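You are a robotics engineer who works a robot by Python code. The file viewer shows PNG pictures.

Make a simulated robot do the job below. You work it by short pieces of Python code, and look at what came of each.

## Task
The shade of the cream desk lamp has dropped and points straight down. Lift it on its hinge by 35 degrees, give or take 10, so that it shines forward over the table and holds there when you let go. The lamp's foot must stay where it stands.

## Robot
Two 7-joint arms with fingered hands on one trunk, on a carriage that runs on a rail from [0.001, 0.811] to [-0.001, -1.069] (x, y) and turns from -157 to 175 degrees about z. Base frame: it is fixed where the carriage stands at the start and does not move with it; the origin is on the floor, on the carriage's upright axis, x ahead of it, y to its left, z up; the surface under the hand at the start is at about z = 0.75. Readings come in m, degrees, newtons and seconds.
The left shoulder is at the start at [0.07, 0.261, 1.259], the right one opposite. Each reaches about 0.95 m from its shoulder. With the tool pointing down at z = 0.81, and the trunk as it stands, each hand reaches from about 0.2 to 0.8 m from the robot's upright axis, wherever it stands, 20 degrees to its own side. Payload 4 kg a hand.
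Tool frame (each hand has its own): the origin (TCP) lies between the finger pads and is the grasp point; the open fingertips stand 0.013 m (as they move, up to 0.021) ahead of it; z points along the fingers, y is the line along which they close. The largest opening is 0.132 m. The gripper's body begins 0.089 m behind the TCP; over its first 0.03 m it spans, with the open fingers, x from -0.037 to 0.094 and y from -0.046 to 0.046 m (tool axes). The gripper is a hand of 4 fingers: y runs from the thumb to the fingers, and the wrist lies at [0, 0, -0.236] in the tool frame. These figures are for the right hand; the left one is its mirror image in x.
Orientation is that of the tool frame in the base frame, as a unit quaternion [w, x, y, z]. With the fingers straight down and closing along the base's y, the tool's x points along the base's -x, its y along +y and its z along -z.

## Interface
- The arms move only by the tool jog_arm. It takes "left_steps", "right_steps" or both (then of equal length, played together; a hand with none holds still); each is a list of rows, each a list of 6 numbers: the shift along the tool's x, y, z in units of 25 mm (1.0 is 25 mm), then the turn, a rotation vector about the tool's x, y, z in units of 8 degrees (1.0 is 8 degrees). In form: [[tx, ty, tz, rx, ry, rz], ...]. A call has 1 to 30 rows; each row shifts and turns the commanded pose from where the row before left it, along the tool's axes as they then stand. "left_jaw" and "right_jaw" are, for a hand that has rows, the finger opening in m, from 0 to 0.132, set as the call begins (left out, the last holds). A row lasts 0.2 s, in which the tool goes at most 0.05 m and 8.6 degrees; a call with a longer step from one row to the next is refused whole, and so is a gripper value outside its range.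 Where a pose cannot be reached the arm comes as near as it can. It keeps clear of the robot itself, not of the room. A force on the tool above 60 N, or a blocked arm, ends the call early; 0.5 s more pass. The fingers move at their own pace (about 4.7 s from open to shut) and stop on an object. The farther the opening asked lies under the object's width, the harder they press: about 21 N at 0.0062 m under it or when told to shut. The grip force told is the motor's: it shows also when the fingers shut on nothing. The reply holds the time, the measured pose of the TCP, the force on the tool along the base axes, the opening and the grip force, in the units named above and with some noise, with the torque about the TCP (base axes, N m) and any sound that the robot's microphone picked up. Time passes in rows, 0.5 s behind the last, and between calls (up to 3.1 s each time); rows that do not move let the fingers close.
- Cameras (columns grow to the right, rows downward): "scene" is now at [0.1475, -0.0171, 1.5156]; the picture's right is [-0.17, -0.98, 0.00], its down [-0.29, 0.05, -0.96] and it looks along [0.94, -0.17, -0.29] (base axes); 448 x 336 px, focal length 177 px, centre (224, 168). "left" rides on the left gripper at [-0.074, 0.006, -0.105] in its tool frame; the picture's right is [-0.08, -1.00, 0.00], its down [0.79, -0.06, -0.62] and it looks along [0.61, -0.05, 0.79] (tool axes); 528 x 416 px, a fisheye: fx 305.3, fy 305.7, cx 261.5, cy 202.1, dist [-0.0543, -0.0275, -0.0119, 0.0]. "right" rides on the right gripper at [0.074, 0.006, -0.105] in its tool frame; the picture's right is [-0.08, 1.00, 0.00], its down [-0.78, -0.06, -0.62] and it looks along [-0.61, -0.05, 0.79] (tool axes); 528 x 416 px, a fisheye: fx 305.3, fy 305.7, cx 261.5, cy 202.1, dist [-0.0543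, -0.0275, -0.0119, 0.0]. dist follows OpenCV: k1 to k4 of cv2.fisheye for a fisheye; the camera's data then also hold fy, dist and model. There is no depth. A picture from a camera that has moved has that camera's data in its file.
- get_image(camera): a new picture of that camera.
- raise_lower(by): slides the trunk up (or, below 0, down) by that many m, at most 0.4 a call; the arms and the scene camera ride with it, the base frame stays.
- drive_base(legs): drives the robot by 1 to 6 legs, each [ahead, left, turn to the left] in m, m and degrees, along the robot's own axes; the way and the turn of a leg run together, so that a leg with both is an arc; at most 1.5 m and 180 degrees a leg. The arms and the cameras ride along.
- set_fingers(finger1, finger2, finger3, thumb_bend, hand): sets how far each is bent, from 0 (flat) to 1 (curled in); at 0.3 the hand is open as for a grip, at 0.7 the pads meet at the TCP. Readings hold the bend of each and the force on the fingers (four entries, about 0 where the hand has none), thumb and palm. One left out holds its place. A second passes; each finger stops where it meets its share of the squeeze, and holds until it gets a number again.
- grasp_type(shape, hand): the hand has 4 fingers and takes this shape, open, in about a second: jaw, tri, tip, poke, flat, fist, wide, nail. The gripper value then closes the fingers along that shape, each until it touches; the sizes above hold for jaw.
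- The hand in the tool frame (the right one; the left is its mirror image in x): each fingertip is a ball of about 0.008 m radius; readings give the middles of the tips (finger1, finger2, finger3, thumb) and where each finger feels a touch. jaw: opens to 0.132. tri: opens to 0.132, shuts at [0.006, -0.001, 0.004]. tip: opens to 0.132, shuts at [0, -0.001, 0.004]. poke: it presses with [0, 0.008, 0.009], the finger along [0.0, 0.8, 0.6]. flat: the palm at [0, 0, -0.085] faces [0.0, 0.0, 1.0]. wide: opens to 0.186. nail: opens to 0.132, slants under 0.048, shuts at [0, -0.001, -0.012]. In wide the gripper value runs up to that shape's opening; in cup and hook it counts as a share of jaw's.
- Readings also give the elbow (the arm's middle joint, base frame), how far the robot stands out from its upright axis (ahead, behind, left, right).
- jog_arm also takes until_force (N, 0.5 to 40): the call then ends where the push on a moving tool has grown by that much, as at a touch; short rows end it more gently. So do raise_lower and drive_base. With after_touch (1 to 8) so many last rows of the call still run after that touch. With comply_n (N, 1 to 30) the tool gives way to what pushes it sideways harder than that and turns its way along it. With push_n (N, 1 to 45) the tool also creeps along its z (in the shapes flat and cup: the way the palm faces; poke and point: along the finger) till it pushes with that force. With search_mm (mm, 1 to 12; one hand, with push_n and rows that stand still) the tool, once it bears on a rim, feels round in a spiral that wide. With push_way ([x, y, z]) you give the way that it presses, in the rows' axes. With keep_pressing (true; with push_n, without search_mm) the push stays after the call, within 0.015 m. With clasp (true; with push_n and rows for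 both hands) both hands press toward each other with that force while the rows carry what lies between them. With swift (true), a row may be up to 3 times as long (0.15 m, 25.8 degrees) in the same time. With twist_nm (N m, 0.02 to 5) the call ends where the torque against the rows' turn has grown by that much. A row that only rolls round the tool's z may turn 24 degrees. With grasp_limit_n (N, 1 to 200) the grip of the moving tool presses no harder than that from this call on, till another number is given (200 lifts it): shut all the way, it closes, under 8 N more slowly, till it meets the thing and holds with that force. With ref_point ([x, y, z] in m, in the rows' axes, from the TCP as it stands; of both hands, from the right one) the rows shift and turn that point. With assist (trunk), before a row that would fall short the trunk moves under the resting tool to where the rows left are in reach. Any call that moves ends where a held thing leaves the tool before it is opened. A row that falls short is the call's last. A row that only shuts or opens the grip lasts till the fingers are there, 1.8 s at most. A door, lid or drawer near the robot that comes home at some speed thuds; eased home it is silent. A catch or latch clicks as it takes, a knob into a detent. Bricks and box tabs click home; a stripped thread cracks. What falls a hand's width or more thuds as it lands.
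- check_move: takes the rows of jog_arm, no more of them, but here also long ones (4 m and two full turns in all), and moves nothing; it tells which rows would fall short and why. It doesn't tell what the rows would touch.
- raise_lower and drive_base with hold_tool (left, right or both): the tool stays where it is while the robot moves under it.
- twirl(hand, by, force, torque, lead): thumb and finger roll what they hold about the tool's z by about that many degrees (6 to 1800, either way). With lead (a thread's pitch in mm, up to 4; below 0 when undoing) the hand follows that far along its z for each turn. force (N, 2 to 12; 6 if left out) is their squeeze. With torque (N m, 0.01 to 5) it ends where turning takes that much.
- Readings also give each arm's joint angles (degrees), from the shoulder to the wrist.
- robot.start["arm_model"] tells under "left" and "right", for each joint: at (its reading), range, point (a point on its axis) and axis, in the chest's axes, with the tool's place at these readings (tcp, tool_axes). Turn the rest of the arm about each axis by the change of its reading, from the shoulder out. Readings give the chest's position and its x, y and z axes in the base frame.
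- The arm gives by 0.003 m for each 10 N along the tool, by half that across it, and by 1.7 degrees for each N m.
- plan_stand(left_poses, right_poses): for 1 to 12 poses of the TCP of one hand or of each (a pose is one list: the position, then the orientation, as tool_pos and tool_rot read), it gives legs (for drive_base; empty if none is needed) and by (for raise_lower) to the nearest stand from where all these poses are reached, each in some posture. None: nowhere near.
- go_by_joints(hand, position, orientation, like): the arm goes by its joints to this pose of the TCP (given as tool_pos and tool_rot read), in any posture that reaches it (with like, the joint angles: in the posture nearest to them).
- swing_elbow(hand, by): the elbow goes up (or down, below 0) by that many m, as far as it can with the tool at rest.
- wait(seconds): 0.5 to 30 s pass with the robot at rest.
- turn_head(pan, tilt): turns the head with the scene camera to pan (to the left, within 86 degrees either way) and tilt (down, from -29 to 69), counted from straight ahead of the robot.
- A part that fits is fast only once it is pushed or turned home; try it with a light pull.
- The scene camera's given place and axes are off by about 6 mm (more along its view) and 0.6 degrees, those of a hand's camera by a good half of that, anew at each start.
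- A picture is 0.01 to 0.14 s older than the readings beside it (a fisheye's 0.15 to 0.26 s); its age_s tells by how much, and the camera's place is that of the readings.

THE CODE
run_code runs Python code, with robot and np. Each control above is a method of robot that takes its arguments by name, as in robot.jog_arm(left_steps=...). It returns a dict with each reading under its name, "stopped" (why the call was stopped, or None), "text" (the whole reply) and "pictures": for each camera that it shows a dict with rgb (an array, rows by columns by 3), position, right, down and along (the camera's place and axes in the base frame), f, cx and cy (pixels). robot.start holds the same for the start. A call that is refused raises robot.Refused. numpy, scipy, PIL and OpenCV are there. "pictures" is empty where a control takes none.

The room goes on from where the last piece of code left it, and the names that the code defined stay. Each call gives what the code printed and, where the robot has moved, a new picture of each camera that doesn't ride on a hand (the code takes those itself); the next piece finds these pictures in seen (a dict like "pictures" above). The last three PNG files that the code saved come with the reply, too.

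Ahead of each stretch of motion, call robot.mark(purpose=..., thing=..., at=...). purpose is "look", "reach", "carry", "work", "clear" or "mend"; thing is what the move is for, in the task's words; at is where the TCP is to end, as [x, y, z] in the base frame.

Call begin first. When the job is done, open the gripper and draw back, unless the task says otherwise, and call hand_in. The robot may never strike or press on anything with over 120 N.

Request:
begin()

```text
The code runs in /workdir/runs/start0.
time: 0.0
left_tool_pos: [0.3846, 0.1413, 1.5403]
left_tool_rot: [0.0, -0.001, 1.0, -0.001]
left_wrist_force: [0.7, 0.0, -0.9]
left_ft_torque: [-0.01, 0.01, 0.02]
left_finger_gap: 0.1319
left_grip_force: 0.0
left_shape: jaw
left_bend: [0.3, 0.3, 0.3, 0.3]
left_finger forces: [0.1, 0.0, 0.0, 0.0, 0.1, 0.0]
left_fingertips: [[-0.0235, 0.0734, 0.0051], [0.0006, 0.074, 0.0053], [0.0227, 0.0746, 0.0048], [0.0005, -0.0755, 0.0035]]
left_joint angles: [167.6, 15.5, -136.6, 64.4, -21.8, 115.2, -57.6]
left_elbow: [0.1693, 0.3381, 1.6096]
right_tool_pos: [0.4644, -0.1395, 1.5432]
right_tool_rot: [0.001, -0.001, 1.0, 0.0]
right_wrist_force: [-0.1, -0.3, -0.2]
right_ft_torque: [0.02, 0.02, -0.03]
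right_finger_gap: 0.1318
right_grip_force: 0.1
right_shape: jaw
right_bend: [0.3, 0.3, 0.3, 0.3]
right_finger forces: [0.0, 0.0, 0.0, 0.0, 0.0, 0.1]
right_fingertips: [[0.0232, 0.0746, 0.0046], [0.0007, 0.0743, 0.0051], [-0.0228, 0.0734, 0.0042], [-0.0001, -0.0747, 0.0038]]
right_joint angles: [163.7, 4.0, -132.2, 55.6, 163.8, -115.2, -50.9]
right_elbow: [0.1958, -0.265, 1.6097]
trunk travel left (down, up): [-0.736, 0.204]
robot x, y, heading: [0.0015, -0.0015, -0.0]
stands out: [0.513, 0.218, 1.022, 1.279]
chest position: [-0.001, 0.0005, 1.2592]
chest axes: [[1.0, 0.0, 0.0], [0.0, 1.0, 0.0], [0.0, 0.0, 1.0]]
head pan, tilt: [-10.0, 17.0]
at 0 s; pictures: scene
```

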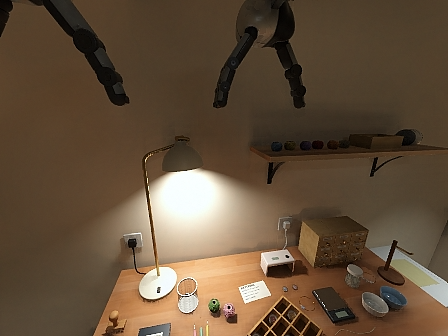

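```python
from PIL import Image
import cv2, json
print(robot.start.keys())
print(robot.start['arm_model'])
def save(p,name,s=3,box=None):
    im=Image.fromarray(p['rgb'])
    if box: im=im.crop(box)
    im=im.resize((int(im.width*s),int(im.height*s)),Image.LANCZOS); im.save(name)
r=robot.get_image(camera='scene'); print(r['text'])
P0=r['pictures']['scene']; print({k:v for k,v in P0.items() if k!='rgb'})
save(P0,'s0.png',3)
L0=robot.get_image(camera='left')['pictures']['left']; R0=robot.get_image(camera='right')['pictures']['right']
save(L0,'l0.png',2); save(R0,'r0.png',2)
print({k:v for k,v in L0.items() if k!='rgb'})
```

```text
dict_keys(['stopped', 'text', 'time', 'left_tool_pos', 'left_tool_rot', 'left_wrist_force', 'left_ft_torque', 'left_finger_gap', 'left_grip_force', 'left_shape', 'left_bend', 'left_finger forces', 'left_fingertips', 'left_joint angles', 'left_elbow', 'right_tool_pos', 'right_tool_rot', 'right_wrist_force', 'right_ft_torque', 'right_finger_gap', 'right_grip_force', 'right_shape', 'right_bend', 'right_finger forces', 'right_fingertips', 'right_joint angles', 'right_elbow', 'trunk travel left (down, up)', 'robot x, y, heading', 'stands out', 'chest position', 'chest axes', 'head pan, tilt', 'pictures', 'arm_model'])
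{'left': {'at': [167.57, 15.46, -136.58, 64.43, -21.79, 115.16, -57.61], 'range': [[-66.0, 170.0], [-23.0, 147.0], [-147.0, 147.0], [2.0, 144.0], [-164.0, 164.0], [-115.0, 115.0], [-172.0, 172.0]], 'point': [[0.07, 0.1879, 0.0], [0.07, 0.261, 0.0], [0.0932, 0.2908, 0.1052], [0.1707, 0.3396, 0.3514], [0.2474, 0.3051, 0.4228], [0.3847, 0.1419, 0.5188], [0.3847, 0.1418, 0.4638]], 'axis': [[0.0, -1.0, 0.0], [-0.9766, 0.0, 0.2152], [-0.2074, -0.2666, -0.9412], [0.6295, 0.7001, -0.337], [-0.765, 0.4825, -0.4267], [0.534, 0.8455, -0.0014], [-0.0007, 0.002, 1.0]], 'slides': [False, False, False, False, False, False, False], 'tcp': [0.3848, 0.1414, 0.2824], 'tool_axes': [[-1.0, -0.002, -0.0006], [-0.002, 1.0, -0.002], [0.0007, -0.002, -1.0]]}, 'right': {'at': [163.7, 3.95, -132.19, 55.62, 163.8, -115.16, -50.86], 'range': [[-66.0, 170.0], [-23.0, 147.0], [-147.0, 147.0], [2.0, 144.0], [-164.0, 164.0], [-115.0, 115.0], [-172.0, 172.0]], 'point': [[0.07, -0.188, 0.0], [0.07, -0.2611, 0.0], [0.1013, -0.2688, 0.107], [0.195, -0.2636, 0.3524], [0.2648, -0.2181, 0.4246], [0.4634, -0.14, 0.5202], [0.4634, -0.14, 0.4652]], 'axis': [[0.0, -1.0, 0.0], [0.9598, 0.0, -0.2807], [0.2801, -0.069, 0.9575], [-0.6982, 0.6699, 0.2525], [0.7019, 0.5711, 0.4256], [0.6311, -0.7757, -0.0001], [0.0003, 0.0003, -1.0]], 'slides': [False, False, False, False, False, False, False], 'tcp': [0.4634, -0.1399, 0.2839], 'tool_axes': [[-1.0, 0.0001, -0.0003], [0.0001, 1.0, 0.0003], [0.0003, 0.0003, -1.0]]}}
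taken
{'position': array([ 0.1475, -0.0171,  1.5156]), 'right': array([-0.1731, -0.9849,  0.    ]), 'down': array([-0.2875,  0.0505, -0.9564]), 'along': array([ 0.942 , -0.1655, -0.2919]), 'f': 177.1, 'cx': 224.0, 'cy': 168.0, 'age_s': 0.044}
{'position': array([0.459 , 0.1472, 1.6471]), 'right': array([ 0.0788, -0.9969,  0.0021]), 'down': array([-0.7851, -0.0607,  0.6164]), 'along': array([-0.6144, -0.0502, -0.7874]), 'f': 305.3, 'cx': 261.5, 'cy': 202.1, 'fy': 305.7, 'dist': array([-0.0543, -0.0275, -0.0119,  0.    ]), 'model': 'fisheye', 'age_s': 0.175}
at 0 s; pictures: s0.png, l0.png, r0.png
```

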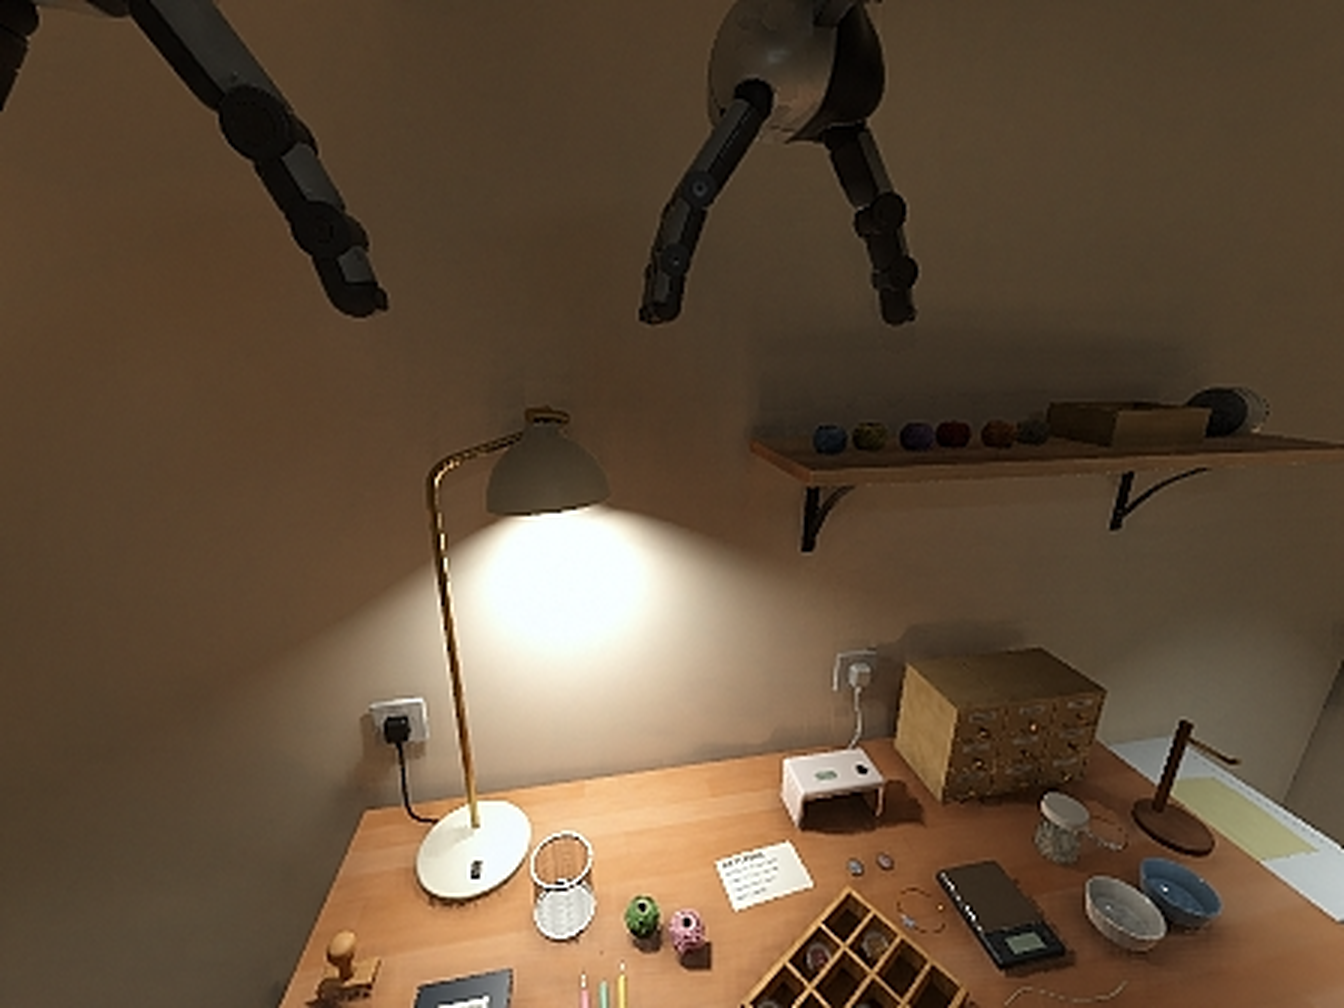

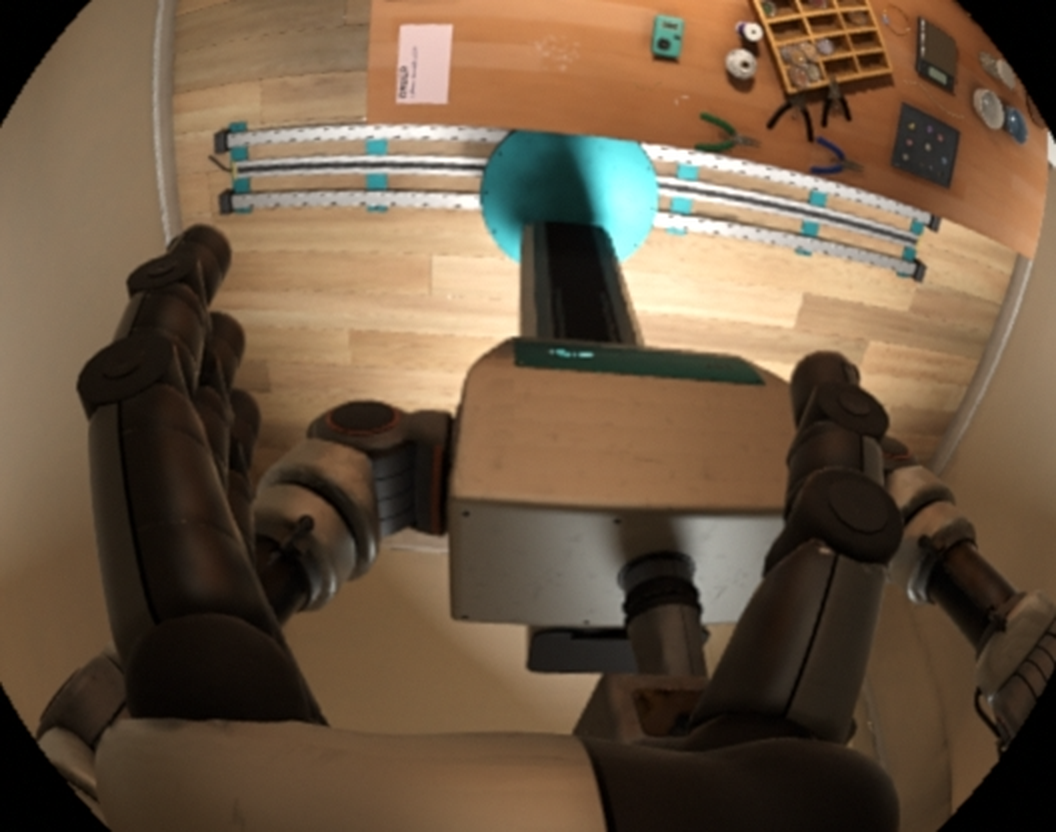

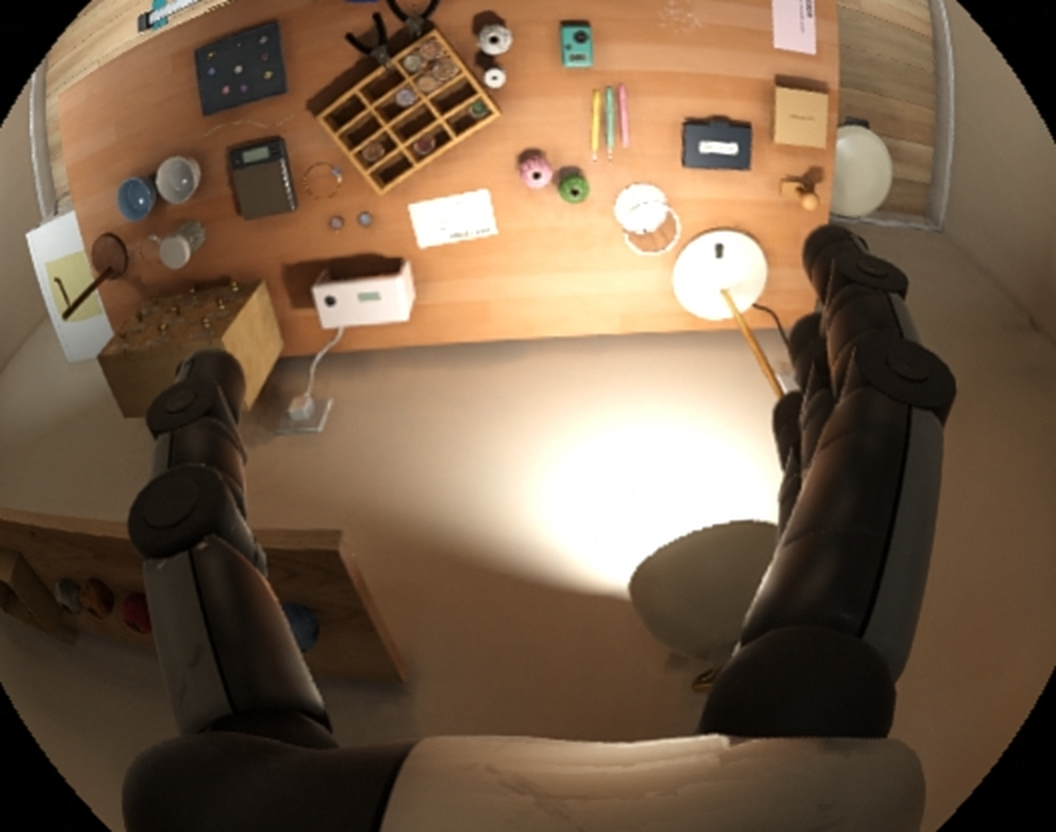

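```python
from scipy.spatial.transform import Rotation as Rot
def avg(cam,n=8):
    ps=[robot.get_image(camera=cam)['pictures'][cam] for _ in range(n)]
    p=dict(ps[-1]); p['rgb']=np.clip(np.mean([q['rgb'].astype(float) for q in ps],0),0,255).astype(np.uint8); return p
def ray(p,u,v):
    if p.get('model')=='fisheye':
        K=np.array([[p['f'],0,p['cx']],[0,p['fy'],p['cy']],[0,0,1]])
        xy=cv2.fisheye.undistortPoints(np.array([[[u,v]]],float),K,np.array(p['dist'],float))[0,0]
    else: xy=[(u-p['cx'])/p['f'],(v-p['cy'])/p['f']]
    d=xy[0]*np.array(p['right'])+xy[1]*np.array(p['down'])+np.array(p['along']); return d/np.linalg.norm(d)
def proj(p,X):
    X=np.atleast_2d(X)-p['position']; c=np.stack([X@p['right'],X@p['down'],X@p['along']],1)
    if p.get('model')=='fisheye':
        r=np.hypot(c[:,0],c[:,1]); th=np.arctan2(r,c[:,2]); k=p['dist']
        td=th*(1+k[0]*th**2+k[1]*th**4+k[2]*th**6+k[3]*th**8)
        return np.stack([p['cx']+p['f']*td*c[:,0]/r,p['cy']+p['fy']*td*c[:,1]/r],1)
    return np.stack([p['cx']+p['f']*c[:,0]/c[:,2],p['cy']+p['f']*c[:,1]/c[:,2]],1)
def onz(p,u,v,z):
    d=ray(p,u,v); return p['position']+d*(z-p['position'][2])/d[2]
def tri(*obs):
    A=np.zeros((3,3));b=np.zeros(3)
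    for p,u,v in obs:
        d=ray(p,u,v);M=np.eye(3)-np.outer(d,d);A+=M;b+=M@p['position']
    X=np.linalg.solve(A,b); return X,[np.round(proj(p,X)[0]-[u,v],1) for p,u,v in obs]
def zoom(p,name,box,s=8,gamma=1.0,pts=None,grid=10):
    a=(255*(p['rgb']/255.)**gamma).astype(np.uint8)
    x0,y0,x1,y1=box
    a=cv2.resize(a[y0:y1,x0:x1],None,fx=s,fy=s,interpolation=cv2.INTER_CUBIC)
    a=np.ascontiguousarray(a)
    if grid:
        for x in range((x0//grid+1)*grid,x1,grid):
            X=int((x-x0+.5)*s); cv2.line(a,(X,0),(X,8),(0,255,255),1); cv2.putText(a,str(x),(X-12,20),0,.4,(0,255,255),1)
        for y in range((y0//grid+1)*grid,y1,grid):
            Y=int((y-y0+.5)*s); cv2.line(a,(0,Y),(8,Y),(0,255,255),1); cv2.putText(a,str(y),(10,Y+4),0,.4,(0,255,255),1)
    if pts is not None:
        for u,v in pts: cv2.circle(a,(int((u-x0+.5)*s),int((v-y0+.5)*s)),1,(0,255,0),-1)
    Image.fromarray(a).save(name)
P0=avg('scene');R0=avg('right')
zoom(P0,'a.png',(132,122,216,184),14,0.6)
zoom(P0,'b.png',(115,225,210,315),11,1.0)
zoom(R0,'c.png',(290,100,430,360),4,0.7,grid=20)
print(R0['position'],R0['right'],R0['down'],R0['along'])
```

```text
[ 0.3886 -0.1335  1.6478] [ 7.830e-02  9.969e-01 -9.000e-04] [ 0.7847 -0.061   0.6169] [ 0.6149 -0.0489 -0.7871]
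at 0 s; pictures: a.png, b.png, c.png
```

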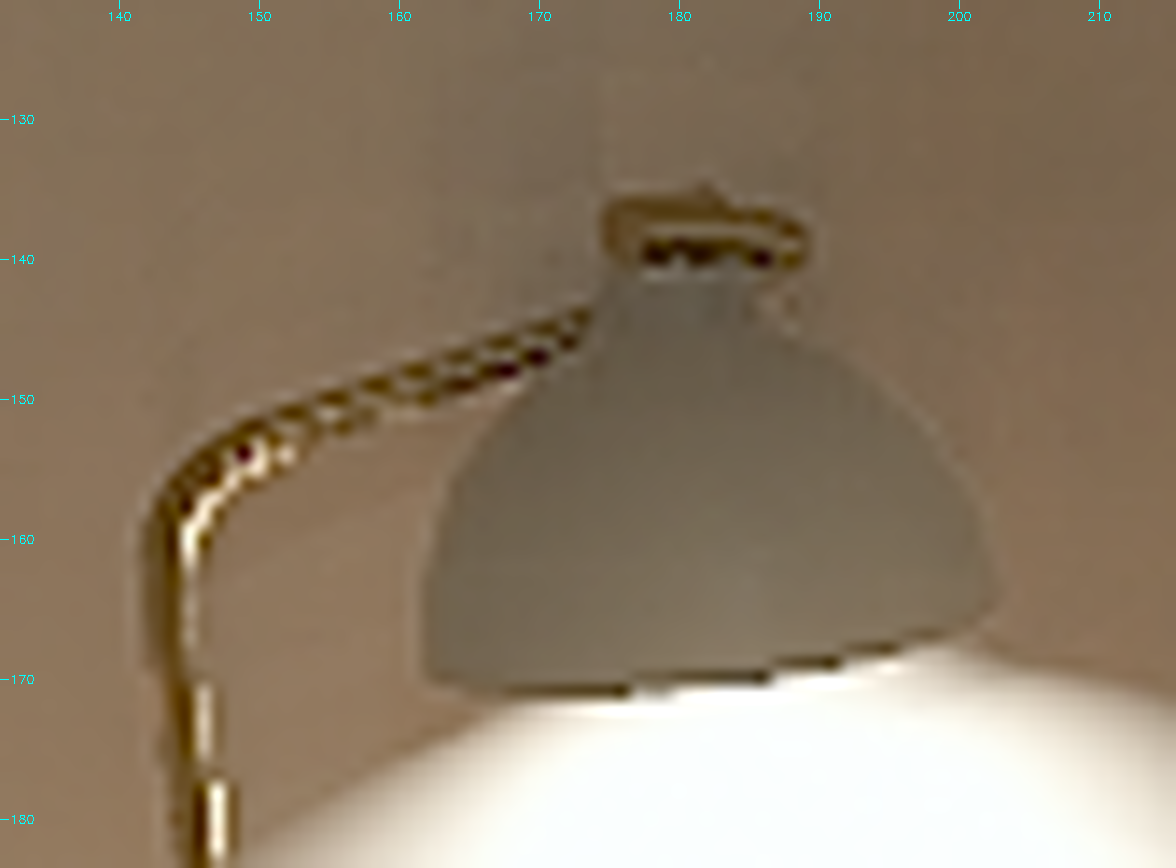

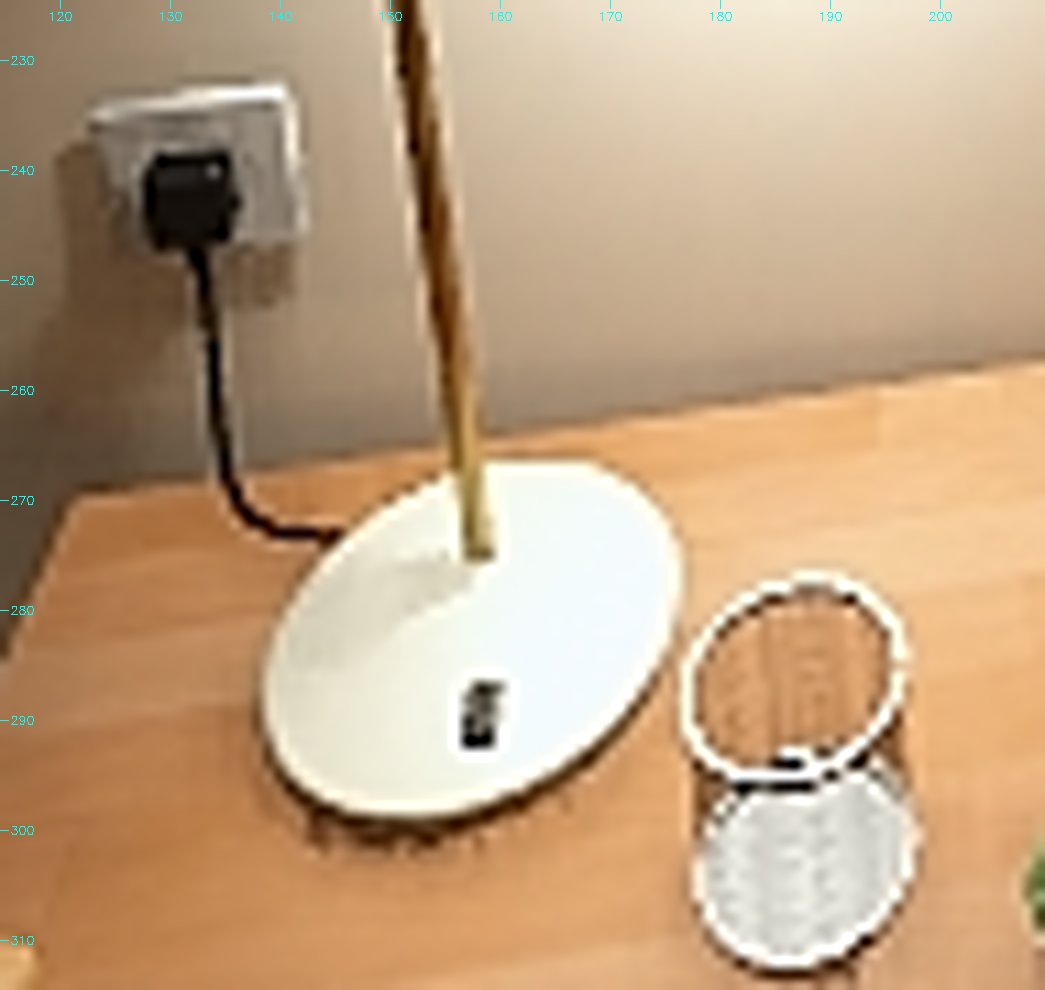

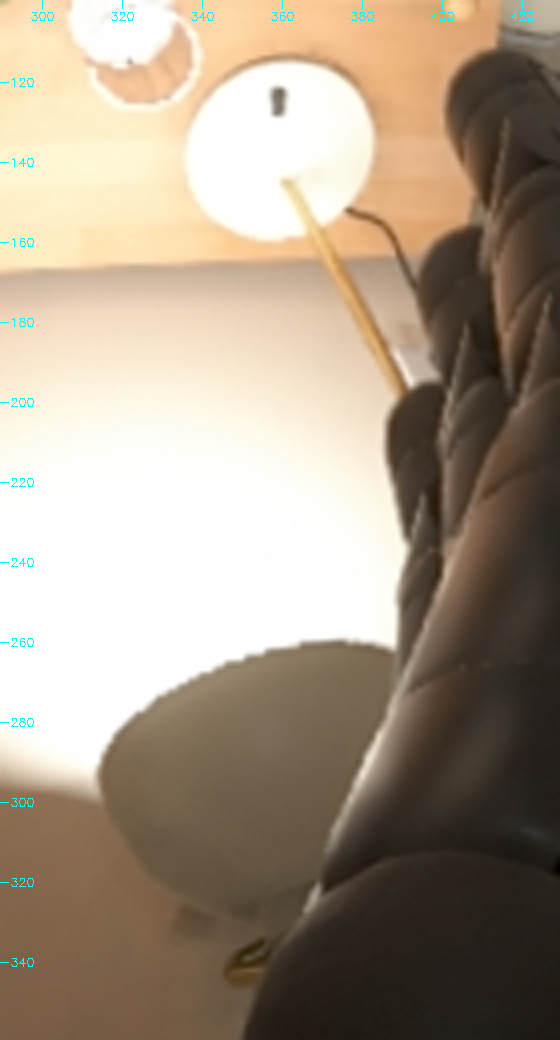

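```python
np.set_printoptions(precision=4,suppress=True)
print('stem',tri((P0,158,275),(R0,361.5,144.5)))
print('switch',tri((P0,158.2,289.5),(R0,359,124.5)))
print('hinge end',tri((P0,188.5,138.7),(R0,347,342.5)))
for uv in [(138.3,288),(176.5,277),(163,266.5),(150,299),(158,275),(158.2,289.5)]: print(uv,onz(P0,*uv,0.77))
for uv in [(336,138),(383,135),(362,114.5),(357,159.5),(361.5,144.5),(359,124.5)]: print(uv,onz(R0,*uv,0.77))
for uv in [(122,269.5),(210,257.5)]: print('back edge',onz(P0,*uv,0.75))
for uv in [(300,167),(390,164)]: print('back edge',onz(R0,*uv,0.75))
zoom(R0,'c.png',(305,250,400,355),10,0.6,grid=10)
```

```text
stem (array([0.8621, 0.175 , 0.7648]), [array([1.6, 0.5]), array([2.2, 0.7])])
switch (array([0.7904, 0.1627, 0.7576]), [array([1.7, 0.5]), array([2.3, 0.7])])
hinge end (array([ 0.9352, -0.0047,  1.4091]), [array([1.4, 0.8]), array([3.1, 1.3])])
(138.3, 288) [0.8067 0.2568 0.77  ]
(176.5, 277) [0.8346 0.0928 0.77  ]
(163, 266.5) [0.9093 0.1656 0.77  ]
(150, 299) [0.7456 0.1943 0.77  ]
(158, 275) [0.8614 0.1818 0.77  ]
(158.2, 289.5) [0.7838 0.1678 0.77  ]
(336, 138) [0.8295 0.0741 0.77  ]
(383, 135) [0.8212 0.2407 0.77  ]
(362, 114.5) [0.7466 0.1584 0.77  ]
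(357, 159.5) [0.9146 0.1537 0.77  ]
(361.5, 144.5) [0.8564 0.1649 0.77  ]
(359, 124.5) [0.7822 0.1503 0.77  ]
back edge [0.9467 0.3754 0.75  ]
back edge [ 0.9478 -0.0784  0.75  ]
back edge [ 0.9466 -0.0443  0.75  ]
back edge [0.95   0.2936 0.75  ]
at 0 s; pictures: c.png
```

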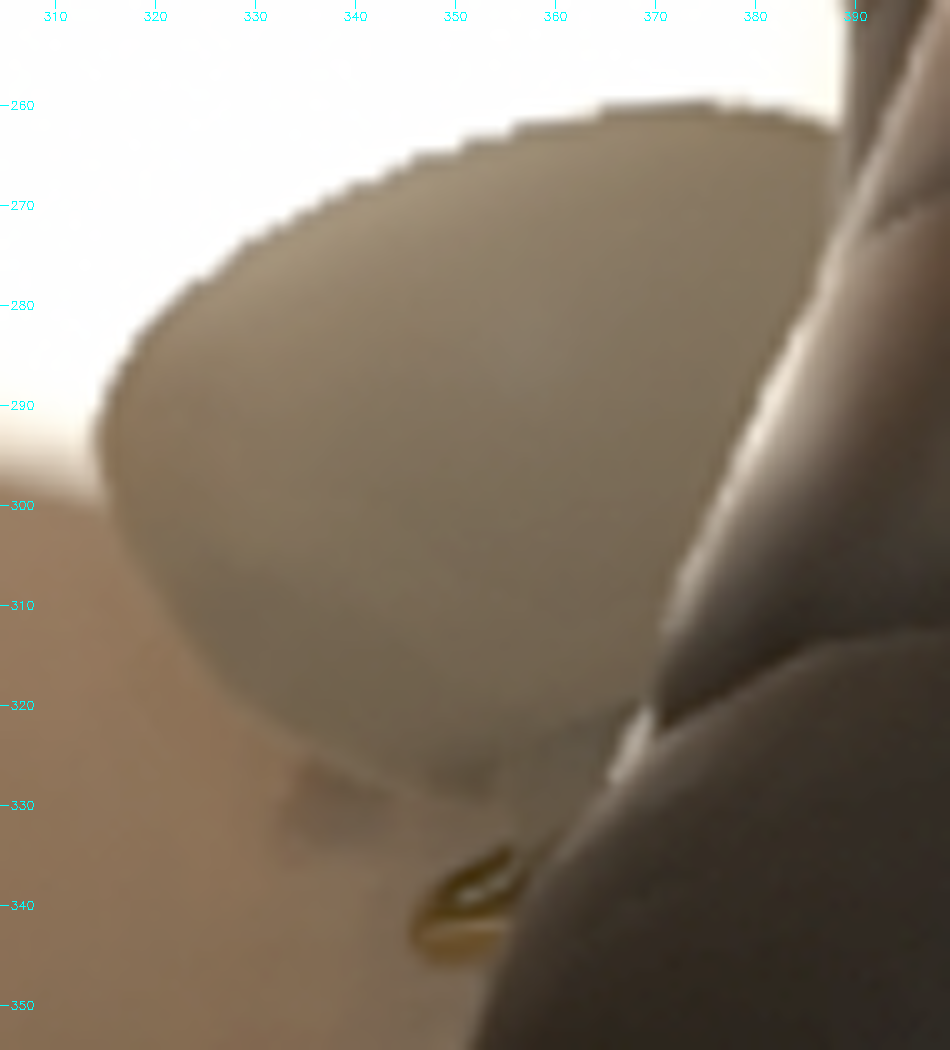

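```python
print('shelf FL',tri((P0,808/3-.33,474/3-.33),(R0,341/2-.25,545/2-.25)))
print('shelf BL',tri((P0,752/3-.33,442/3-.33),(R0,404/2-.25,682/2-.25)))
print('green',tri((P0,643/3-.33,903/3-.33),(R0,575/2-.25,192/2-.25)))
print('pink',tri((P0,688/3-.33,919/3-.33),(R0,536/2-.25,176/2-.25)))
print('plug',tri((P0,860/3-.33,676/3-.33),(R0,301/2-.25,407/2-.25)))
print('blueball',tri((P0,829/3-.33,438/3-.33),(R0,296/2-.25,628/2-.25)))
print('redball',tri((P0,954/3-.33,433/3-.33),(R0,138/2-.25,612/2-.25)))
print('rim right',tri((P0,202.7,164.5),(R0,314,292)))
zoom(P0,'a.png',(100,100,330,330),5,0.6,grid=20)
zoom(R0,'c.png',(0,0,528,416),2.5,0.6,grid=40)
```

```text
shelf FL (array([ 0.742 , -0.2972,  1.3617]), [array([2., 0.]), array([4.5, 1. ])])
shelf BL (array([ 1.0073, -0.3115,  1.3529]), [array([1.2, 0.2]), array([2.8, 0.8])])
green (array([ 0.6733, -0.0749,  0.7918]), [array([1.6, 0.4]), array([2.2, 0.6])])
pink (array([ 0.6458, -0.1306,  0.7873]), [array([1.5, 0.4]), array([2. , 0.6])])
plug (array([ 0.9493, -0.5336,  0.904 ]), [array([1.9, 0. ]), array([3.1, 0.6])])
blueball (array([ 0.8279, -0.3639,  1.3901]), [array([ 1.9, -0.1]), array([4.1, 0.8])])
redball (array([ 0.8258, -0.5564,  1.3947]), [array([ 2.3, -0.7]), array([3.8, 0.3])])
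rim right (array([ 0.9015, -0.0611,  1.2998]), [array([1.5, 0.6]), array([3.4, 1.2])])
at 0 s; pictures: a.png, c.png
```

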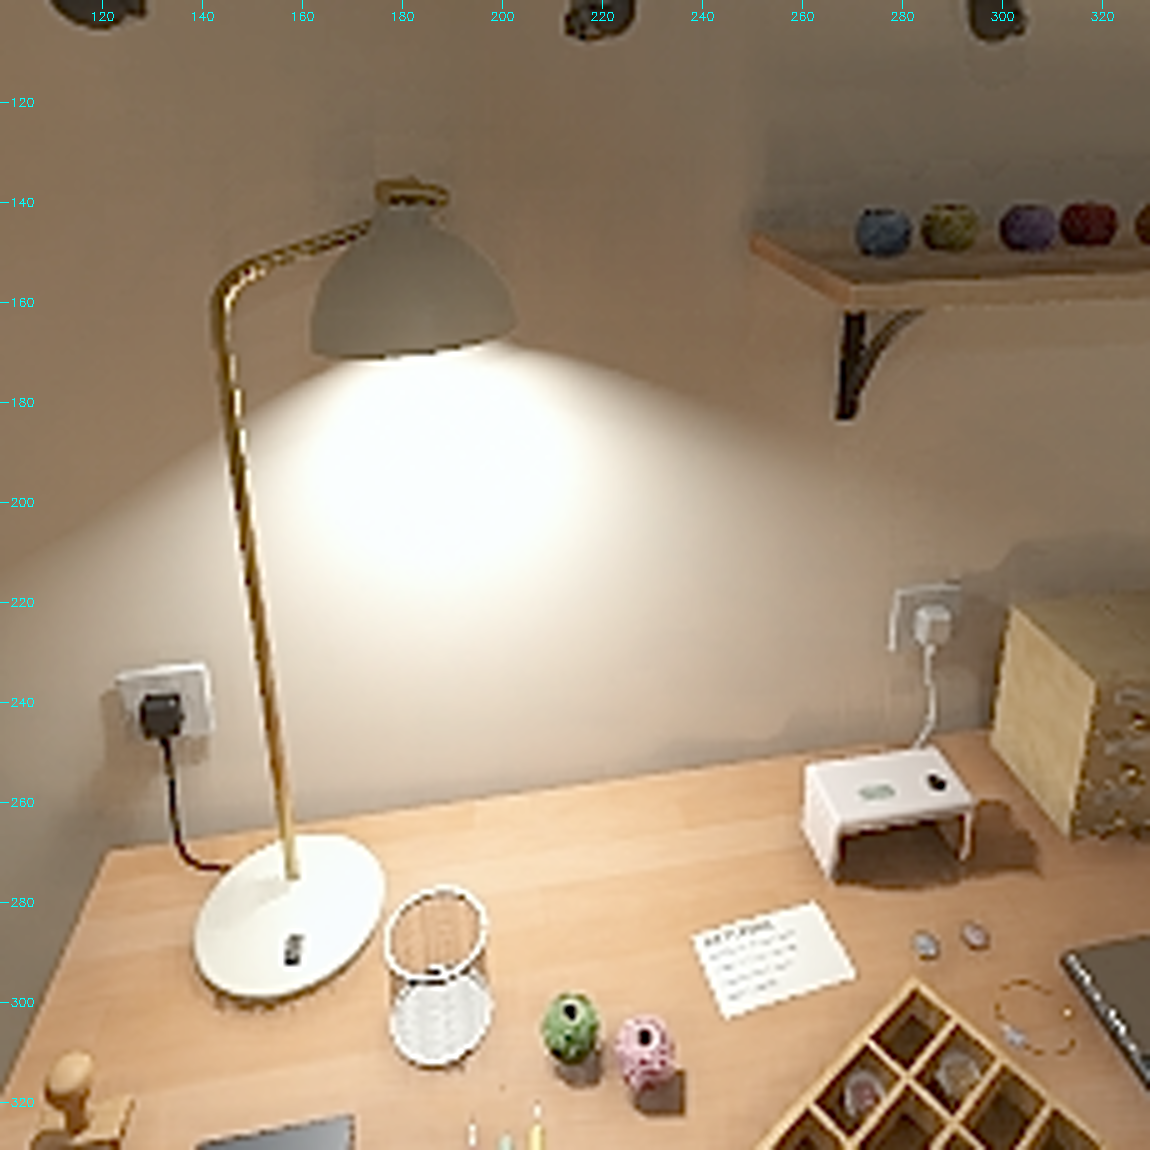

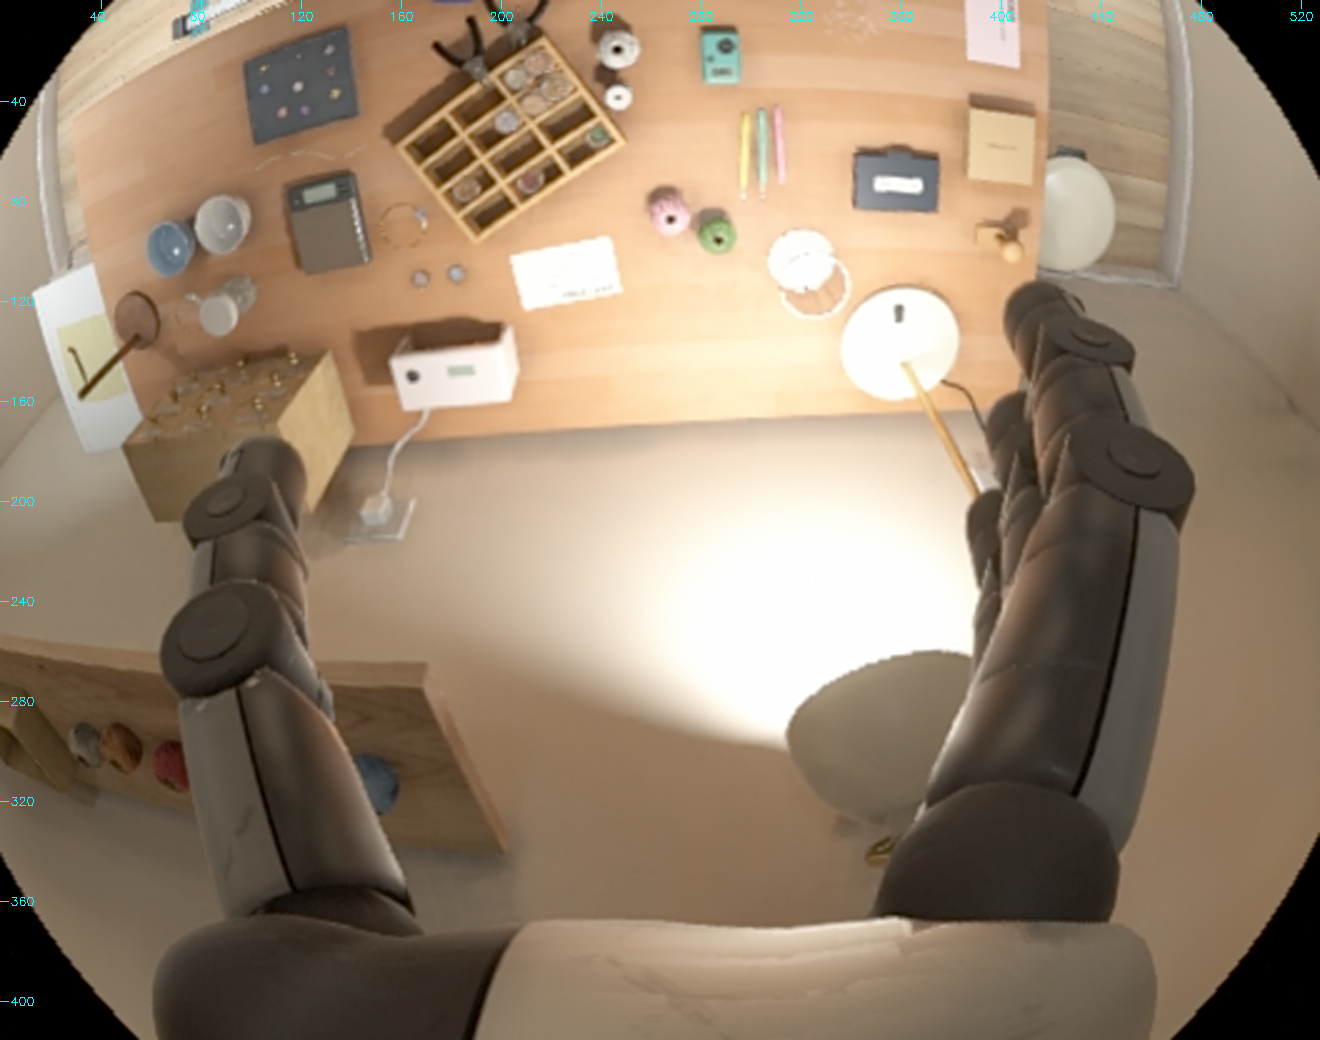

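```python
from scipy.spatial.transform import Slerp
def Rq(q): return Rot.from_quat([q[1],q[2],q[3],q[0]])
def qR(R): x,y,z,w=R.as_quat(); return [w,x,y,z]
def pose(r,h): return np.array(r[h+'_tool_pos'],float),Rq(r[h+'_tool_rot'])
RD=Rq([0,0,1,0])
def ori(pitch,yaw=0,roll=0): return Rot.from_euler('z',yaw,degrees=True)*Rot.from_euler('y',-pitch,degrees=True)*RD*Rot.from_euler('z',roll,degrees=True)
def rows_from(poses):
    out=[]
    for (p0,A),(p1,B) in zip(poses[:-1],poses[1:]):
        out.append([float(v) for v in np.r_[A.inv().apply(p1-p0)/0.025,np.degrees((A.inv()*B).as_rotvec())/8]])
    return out
def line(a,b,n,ease=True,via=None):
    s=np.linspace(0,1,n+1)
    if ease: s=0.5*s+0.5*(3*s**2-2*s**3)
    sl=Slerp([0,1],Rot.concatenate([a[1],b[1]]))
    s=np.clip(s,0,1)
    if via is None: return [(a[0]+(b[0]-a[0])*t,sl(t)) for t in s]
    return [((1-t)**2*a[0]+2*t*(1-t)*np.array(via)+t*t*b[0],sl(t)) for t in s]
st=robot.start
Lg=(np.array([0.70,0.19,1.17]),ori(90,-5))
Rg=(np.array([0.68,-0.07,1.41]),ori(60,15))
ls=rows_from(line(pose(st,'left'),Lg,20,via=[0.58,0.2,1.35])); rs=rows_from(line(pose(st,'right'),Rg,20))
print(np.abs(ls).max(0),np.abs(rs).max(0))
c=robot.check_move(left_steps=ls,right_steps=rs); print(c)
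print(robot.plan_stand(left_poses=[[0.86,0.175,1.15]+qR(ori(90,-5))],right_poses=[[0.86,-0.06,1.28]+qR(ori(90,15)),[0.86,-0.11,1.37]+qR(ori(90,15))]))
```

```text
[0.5663 0.2105 1.2161 0.0306 0.7012 0.032 ] [0.4071 0.121  0.5842 0.0609 0.4642 0.1052]
{'stopped': None, 'text': 'left hand would fall short: row 18, 19, 20 (row 18: joint 5 at its end (1 is at the shoulder); short by 0.01 m and 2.0 degrees; another posture of the arm reaches the last pose; with assist the robot looks for a place from which the rows are in reach)\nleft fingertips at the last pose, as now bent (base frame): [[0.712, 0.264, 1.194], [0.712, 0.264, 1.171], [0.712, 0.264, 1.148], [0.698, 0.114, 1.171]]\nright fingertips at the last pose, as now bent (base frame): [[0.653, -0.001, 1.387], [0.664, 0.002, 1.407], [0.675, 0.005, 1.427], [0.702, -0.142, 1.407]]', 'left hand would fall short': 'row 18, 19, 20 (row 18: joint 5 at its end (1 is at the shoulder); short by 0.01 m and 2.0 degrees; another posture of the arm reaches the last pose; with assist the robot looks for a place from which the rows are in reach)', 'left fingertips at the last pose, as now bent (base frame)': [[0.712, 0.264, 1.194], [0.712, 0.264, 1.171], [0.712, 0.264, 1.148], [0.698, 0.114, 1.171]], 'right fingertips at the last pose, as now bent (base frame)': [[0.653, -0.001, 1.387], [0.664, 0.002, 1.407], [0.675, 0.005, 1.427], [0.702, -0.142, 1.407]], 'pictures': {}}
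{'stopped': None, 'text': 'legs: []\nby: 0.0', 'legs': [], 'by': 0.0, 'pictures': {}}
at 0 s; pictures: scene
```

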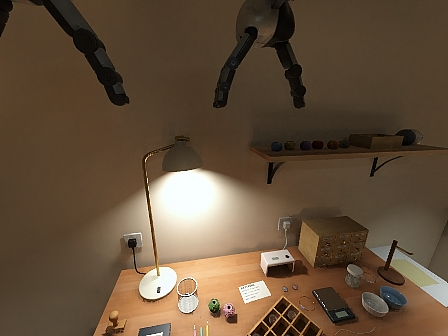

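```python
from scipy.optimize import least_squares
AM=st['arm_model']; CH=np.array(st['chest position'])
def fk(h,q,ch=None):
    ch=CH if ch is None else ch
    m=AM[h]; R=np.eye(3); t=np.zeros(3); pts=[]
    for i in range(7):
        a=np.array(m['axis'][i]);a/=np.linalg.norm(a);p=np.array(m['point'][i])
        pts.append(R@p+t+ch)
        Ri=cv2.Rodrigues(a*np.radians(q[i]-m['at'][i]))[0]
        t=t+R@(p-Ri@p); R=R@Ri
    TA=np.array(m['tool_axes']).T
    return R@np.array(m['tcp'])+t+ch,Rot.from_matrix(R@TA),np.array(pts)
def ik(h,g,q0,w=1e-4):
    rg=np.array(AM[h]['range']); q0=np.clip(q0,rg[:,0]+.01,rg[:,1]-.01)
    def f(q):
        p,R,_=fk(h,q); return np.r_[p-g[0],0.3*(R*g[1].inv()).as_rotvec(),w*np.radians(q-q0)]
    s=least_squares(f,q0,bounds=(rg[:,0],rg[:,1])); return s.x,np.linalg.norm(s.fun[:6])
rng=np.random.default_rng(0)
for h,g in [('left',Lg),('left',(np.array([0.86,0.175,1.15]),ori(90,-5))),('right',Rg),('right',(np.array([0.86,-0.06,1.28]),ori(90,15)))]:
    print(h,g[0]); rg=np.array(AM[h]['range']); out=[]
    for k in range(16):
        q,e=ik(h,g,rng.uniform(rg[:,0],rg[:,1]))
        if e<1e-3: out.append((fk(h,q)[2][3],q))
    for el,q in sorted(out,key=lambda o:o[0][2]): print('  ',np.round(q),np.round(el,2))
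```

```text
left [0.7  0.19 1.17]
   [  22.  -21.   16.  118. -164.   51. -126.] [0.23 0.14 0.94]
   [  22.  -21.   16.  118. -164.   51. -126.] [0.23 0.14 0.94]
   [  22.  -21.   16.  118. -164.   51. -126.] [0.23 0.14 0.94]
   [  22.  -21.   16.  118. -164.   51. -126.] [0.23 0.14 0.94]
   [  22.  -21.   16.  118. -164.   51. -126.] [0.23 0.14 0.94]
   [  22.  -23.   18.  117. -163.   51. -129.] [0.23 0.13 0.95]
   [  22.  -23.   18.  117. -163.   51. -129.] [0.23 0.12 0.95]
   [ 50.  42. -67. 116. -24. -61. 172.] [0.3  0.49 1.08]
   [  68.   48.  -89.  116.  -23.  -65. -172.] [0.32 0.52 1.16]
left [0.86  0.175 1.15 ]
   [  39.  -12.   14.   80. -164.   31. -122.] [0.33 0.19 1.  ]
   [  42.  -23.   29.   79. -158.   32. -144.] [0.32 0.13 1.02]
   [ 42. -23.   8.  82.  -7. -33.  73.] [0.32 0.12 1.02]
   [ 42. -23.   8.  82.  -7. -33.  73.] [0.32 0.12 1.02]
   [ 53.  23. -56.  78. -27. -38. 168.] [0.36 0.39 1.06]
   [ 55.  25. -60.  78. -27. -39. 172.] [0.37 0.39 1.07]
   [ 55.  25. -60.  78. -27. -39. 172.] [0.37 0.39 1.07]
   [  66.   30.  -79.   78.  -26.  -42. -172.] [0.38 0.42 1.13]
right [ 0.68 -0.07  1.41]
   [  79.   -2.  -11.   95. -164.  111.   99.] [ 0.44 -0.24  1.22]
   [101.  26. -66. 108.  54. -88. -28.] [ 0.41 -0.4   1.34]
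   [118.  31. -88. 109.  63. -73. -20.] [ 0.36 -0.43  1.42]
   [ 133.   28. -103.   86.  -96.   58.  141.] [ 0.32 -0.41  1.49]
   [ 153.   21. -134.  110.   77.  -36.   -5.] [ 0.25 -0.37  1.57]
right [ 0.86 -0.06  1.28]
   [ 53. -20.  -8.  79.  -8. -44. -90.] [ 0.37 -0.13  1.07]
   [ 58.   3. -38.  79.  -6. -43. -52.] [ 0.4  -0.26  1.08]
   [ 69.  17. -63.  80.  -6. -42. -23.] [ 0.42 -0.34  1.14]
   [ 120.   13. -147.   79.  -10.  -39.   63.] [ 0.4  -0.33  1.42]
at 0 s; pictures: none, as the robot has not moved
```

```python
def show(r):
    print('stopped',r['stopped'],'t',r['time'])
    for h in ['left','right']:
        print(h,*[f"{k}={r.get(h+'_'+k)}" for k in ['tool_pos','tool_rot','wrist_force','ft_torque','finger_gap','grip_force','bend','finger forces','joint angles','elbow']])
    print({k:v for k,v in r.items() if k not in st and k!='pictures'}, r.get('chest position'))
robot.mark(purpose='reach',thing='shade of the cream desk lamp',at=[float(v) for v in Rg[0]])
rs=rows_from(line(pose(st,'right'),Rg,14))
r=robot.jog_arm(right_steps=rs); show(r)
R1=avg('right'); P1=avg('scene')
zoom(R1,'c.png',(0,0,528,416),2.5,0.7,grid=40)
```

```text
stopped None t 3.5
left tool_pos=[0.3842, 0.1413, 1.5404] tool_rot=[0.001, -0.001, 1.0, -0.001] wrist_force=[-0.1, -0.2, -0.8] ft_torque=[0.01, -0.01, 0.02] finger_gap=0.1319 grip_force=0.1 bend=[0.3, 0.3, 0.3, 0.3] finger forces=[0.1, 0.0, 0.0, 0.0, 0.1, 0.1] joint angles=[167.6, 15.5, -136.6, 64.5, -21.8, 115.1, -57.6] elbow=[0.1672, 0.3401, 1.6113]
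right tool_pos=[0.6793, -0.0699, 1.4102] tool_rot=[0.495, -0.111, 0.859, 0.063] wrist_force=[0.4, -0.3, -0.8] ft_torque=[-0.02, -0.01, 0.0] finger_gap=0.1318 grip_force=0.2 bend=[0.3, 0.3, 0.3, 0.3] finger forces=[0.1, 0.1, 0.0, 0.0, 0.1, 0.1] joint angles=[145.4, 26.0, -122.7, 109.9, 73.4, -46.6, -8.1] elbow=[0.2803, -0.4014, 1.5335]
{"right joints allow a turn about the tool's z of": [190.0, -170.0]} [-0.0013, 0.0005, 1.2595]
at 3 s; pictures: scene, c.png
```

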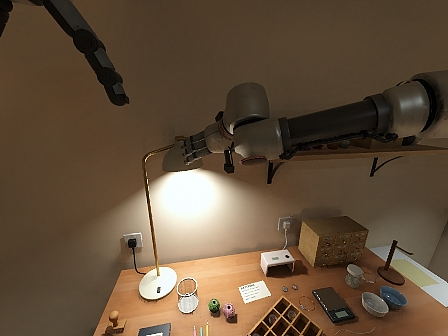

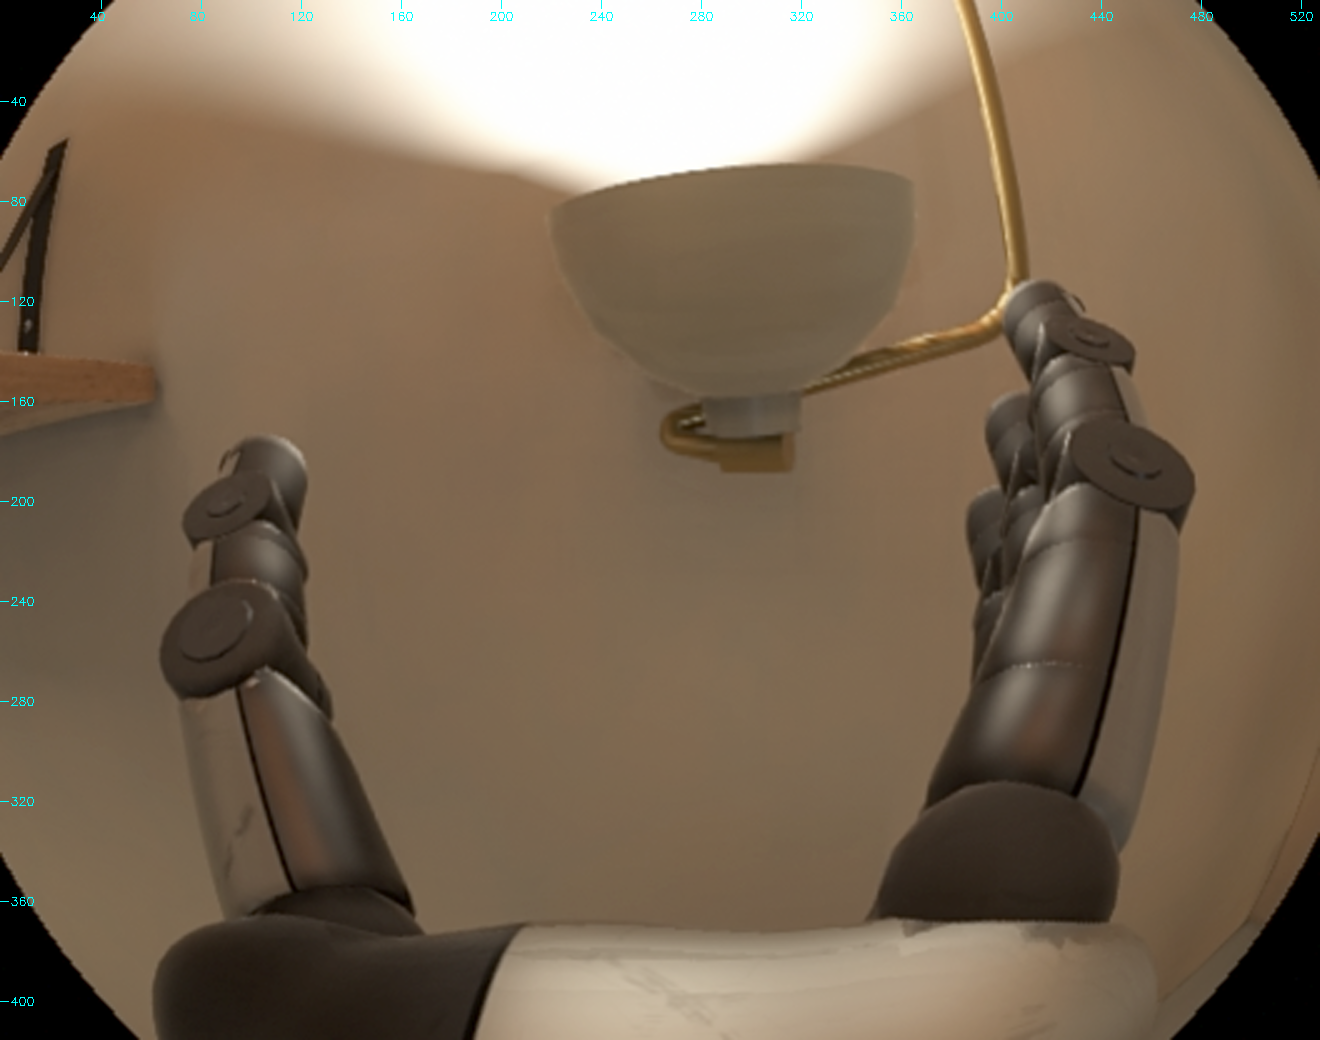

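```python
zoom(R1,'a.png',(255,140,340,200),14,0.7,grid=5)
zoom(R1,'b.png',(205,50,420,200),6,0.8,grid=10)
print({k:v for k,v in R1.items() if k!='rgb'})
```

```text
{'position': array([ 0.5542, -0.0978,  1.399 ]), 'right': array([-0.2187,  0.9735,  0.0666]), 'down': array([-0.1223, -0.0951,  0.9879]), 'along': array([0.9681, 0.208 , 0.1399]), 'f': 305.3, 'cx': 261.5, 'cy': 202.1, 'fy': 305.7, 'dist': array([-0.0543, -0.0275, -0.0119,  0.    ]), 'model': 'fisheye', 'age_s': 0.179}
at 3 s; pictures: a.png, b.png
```

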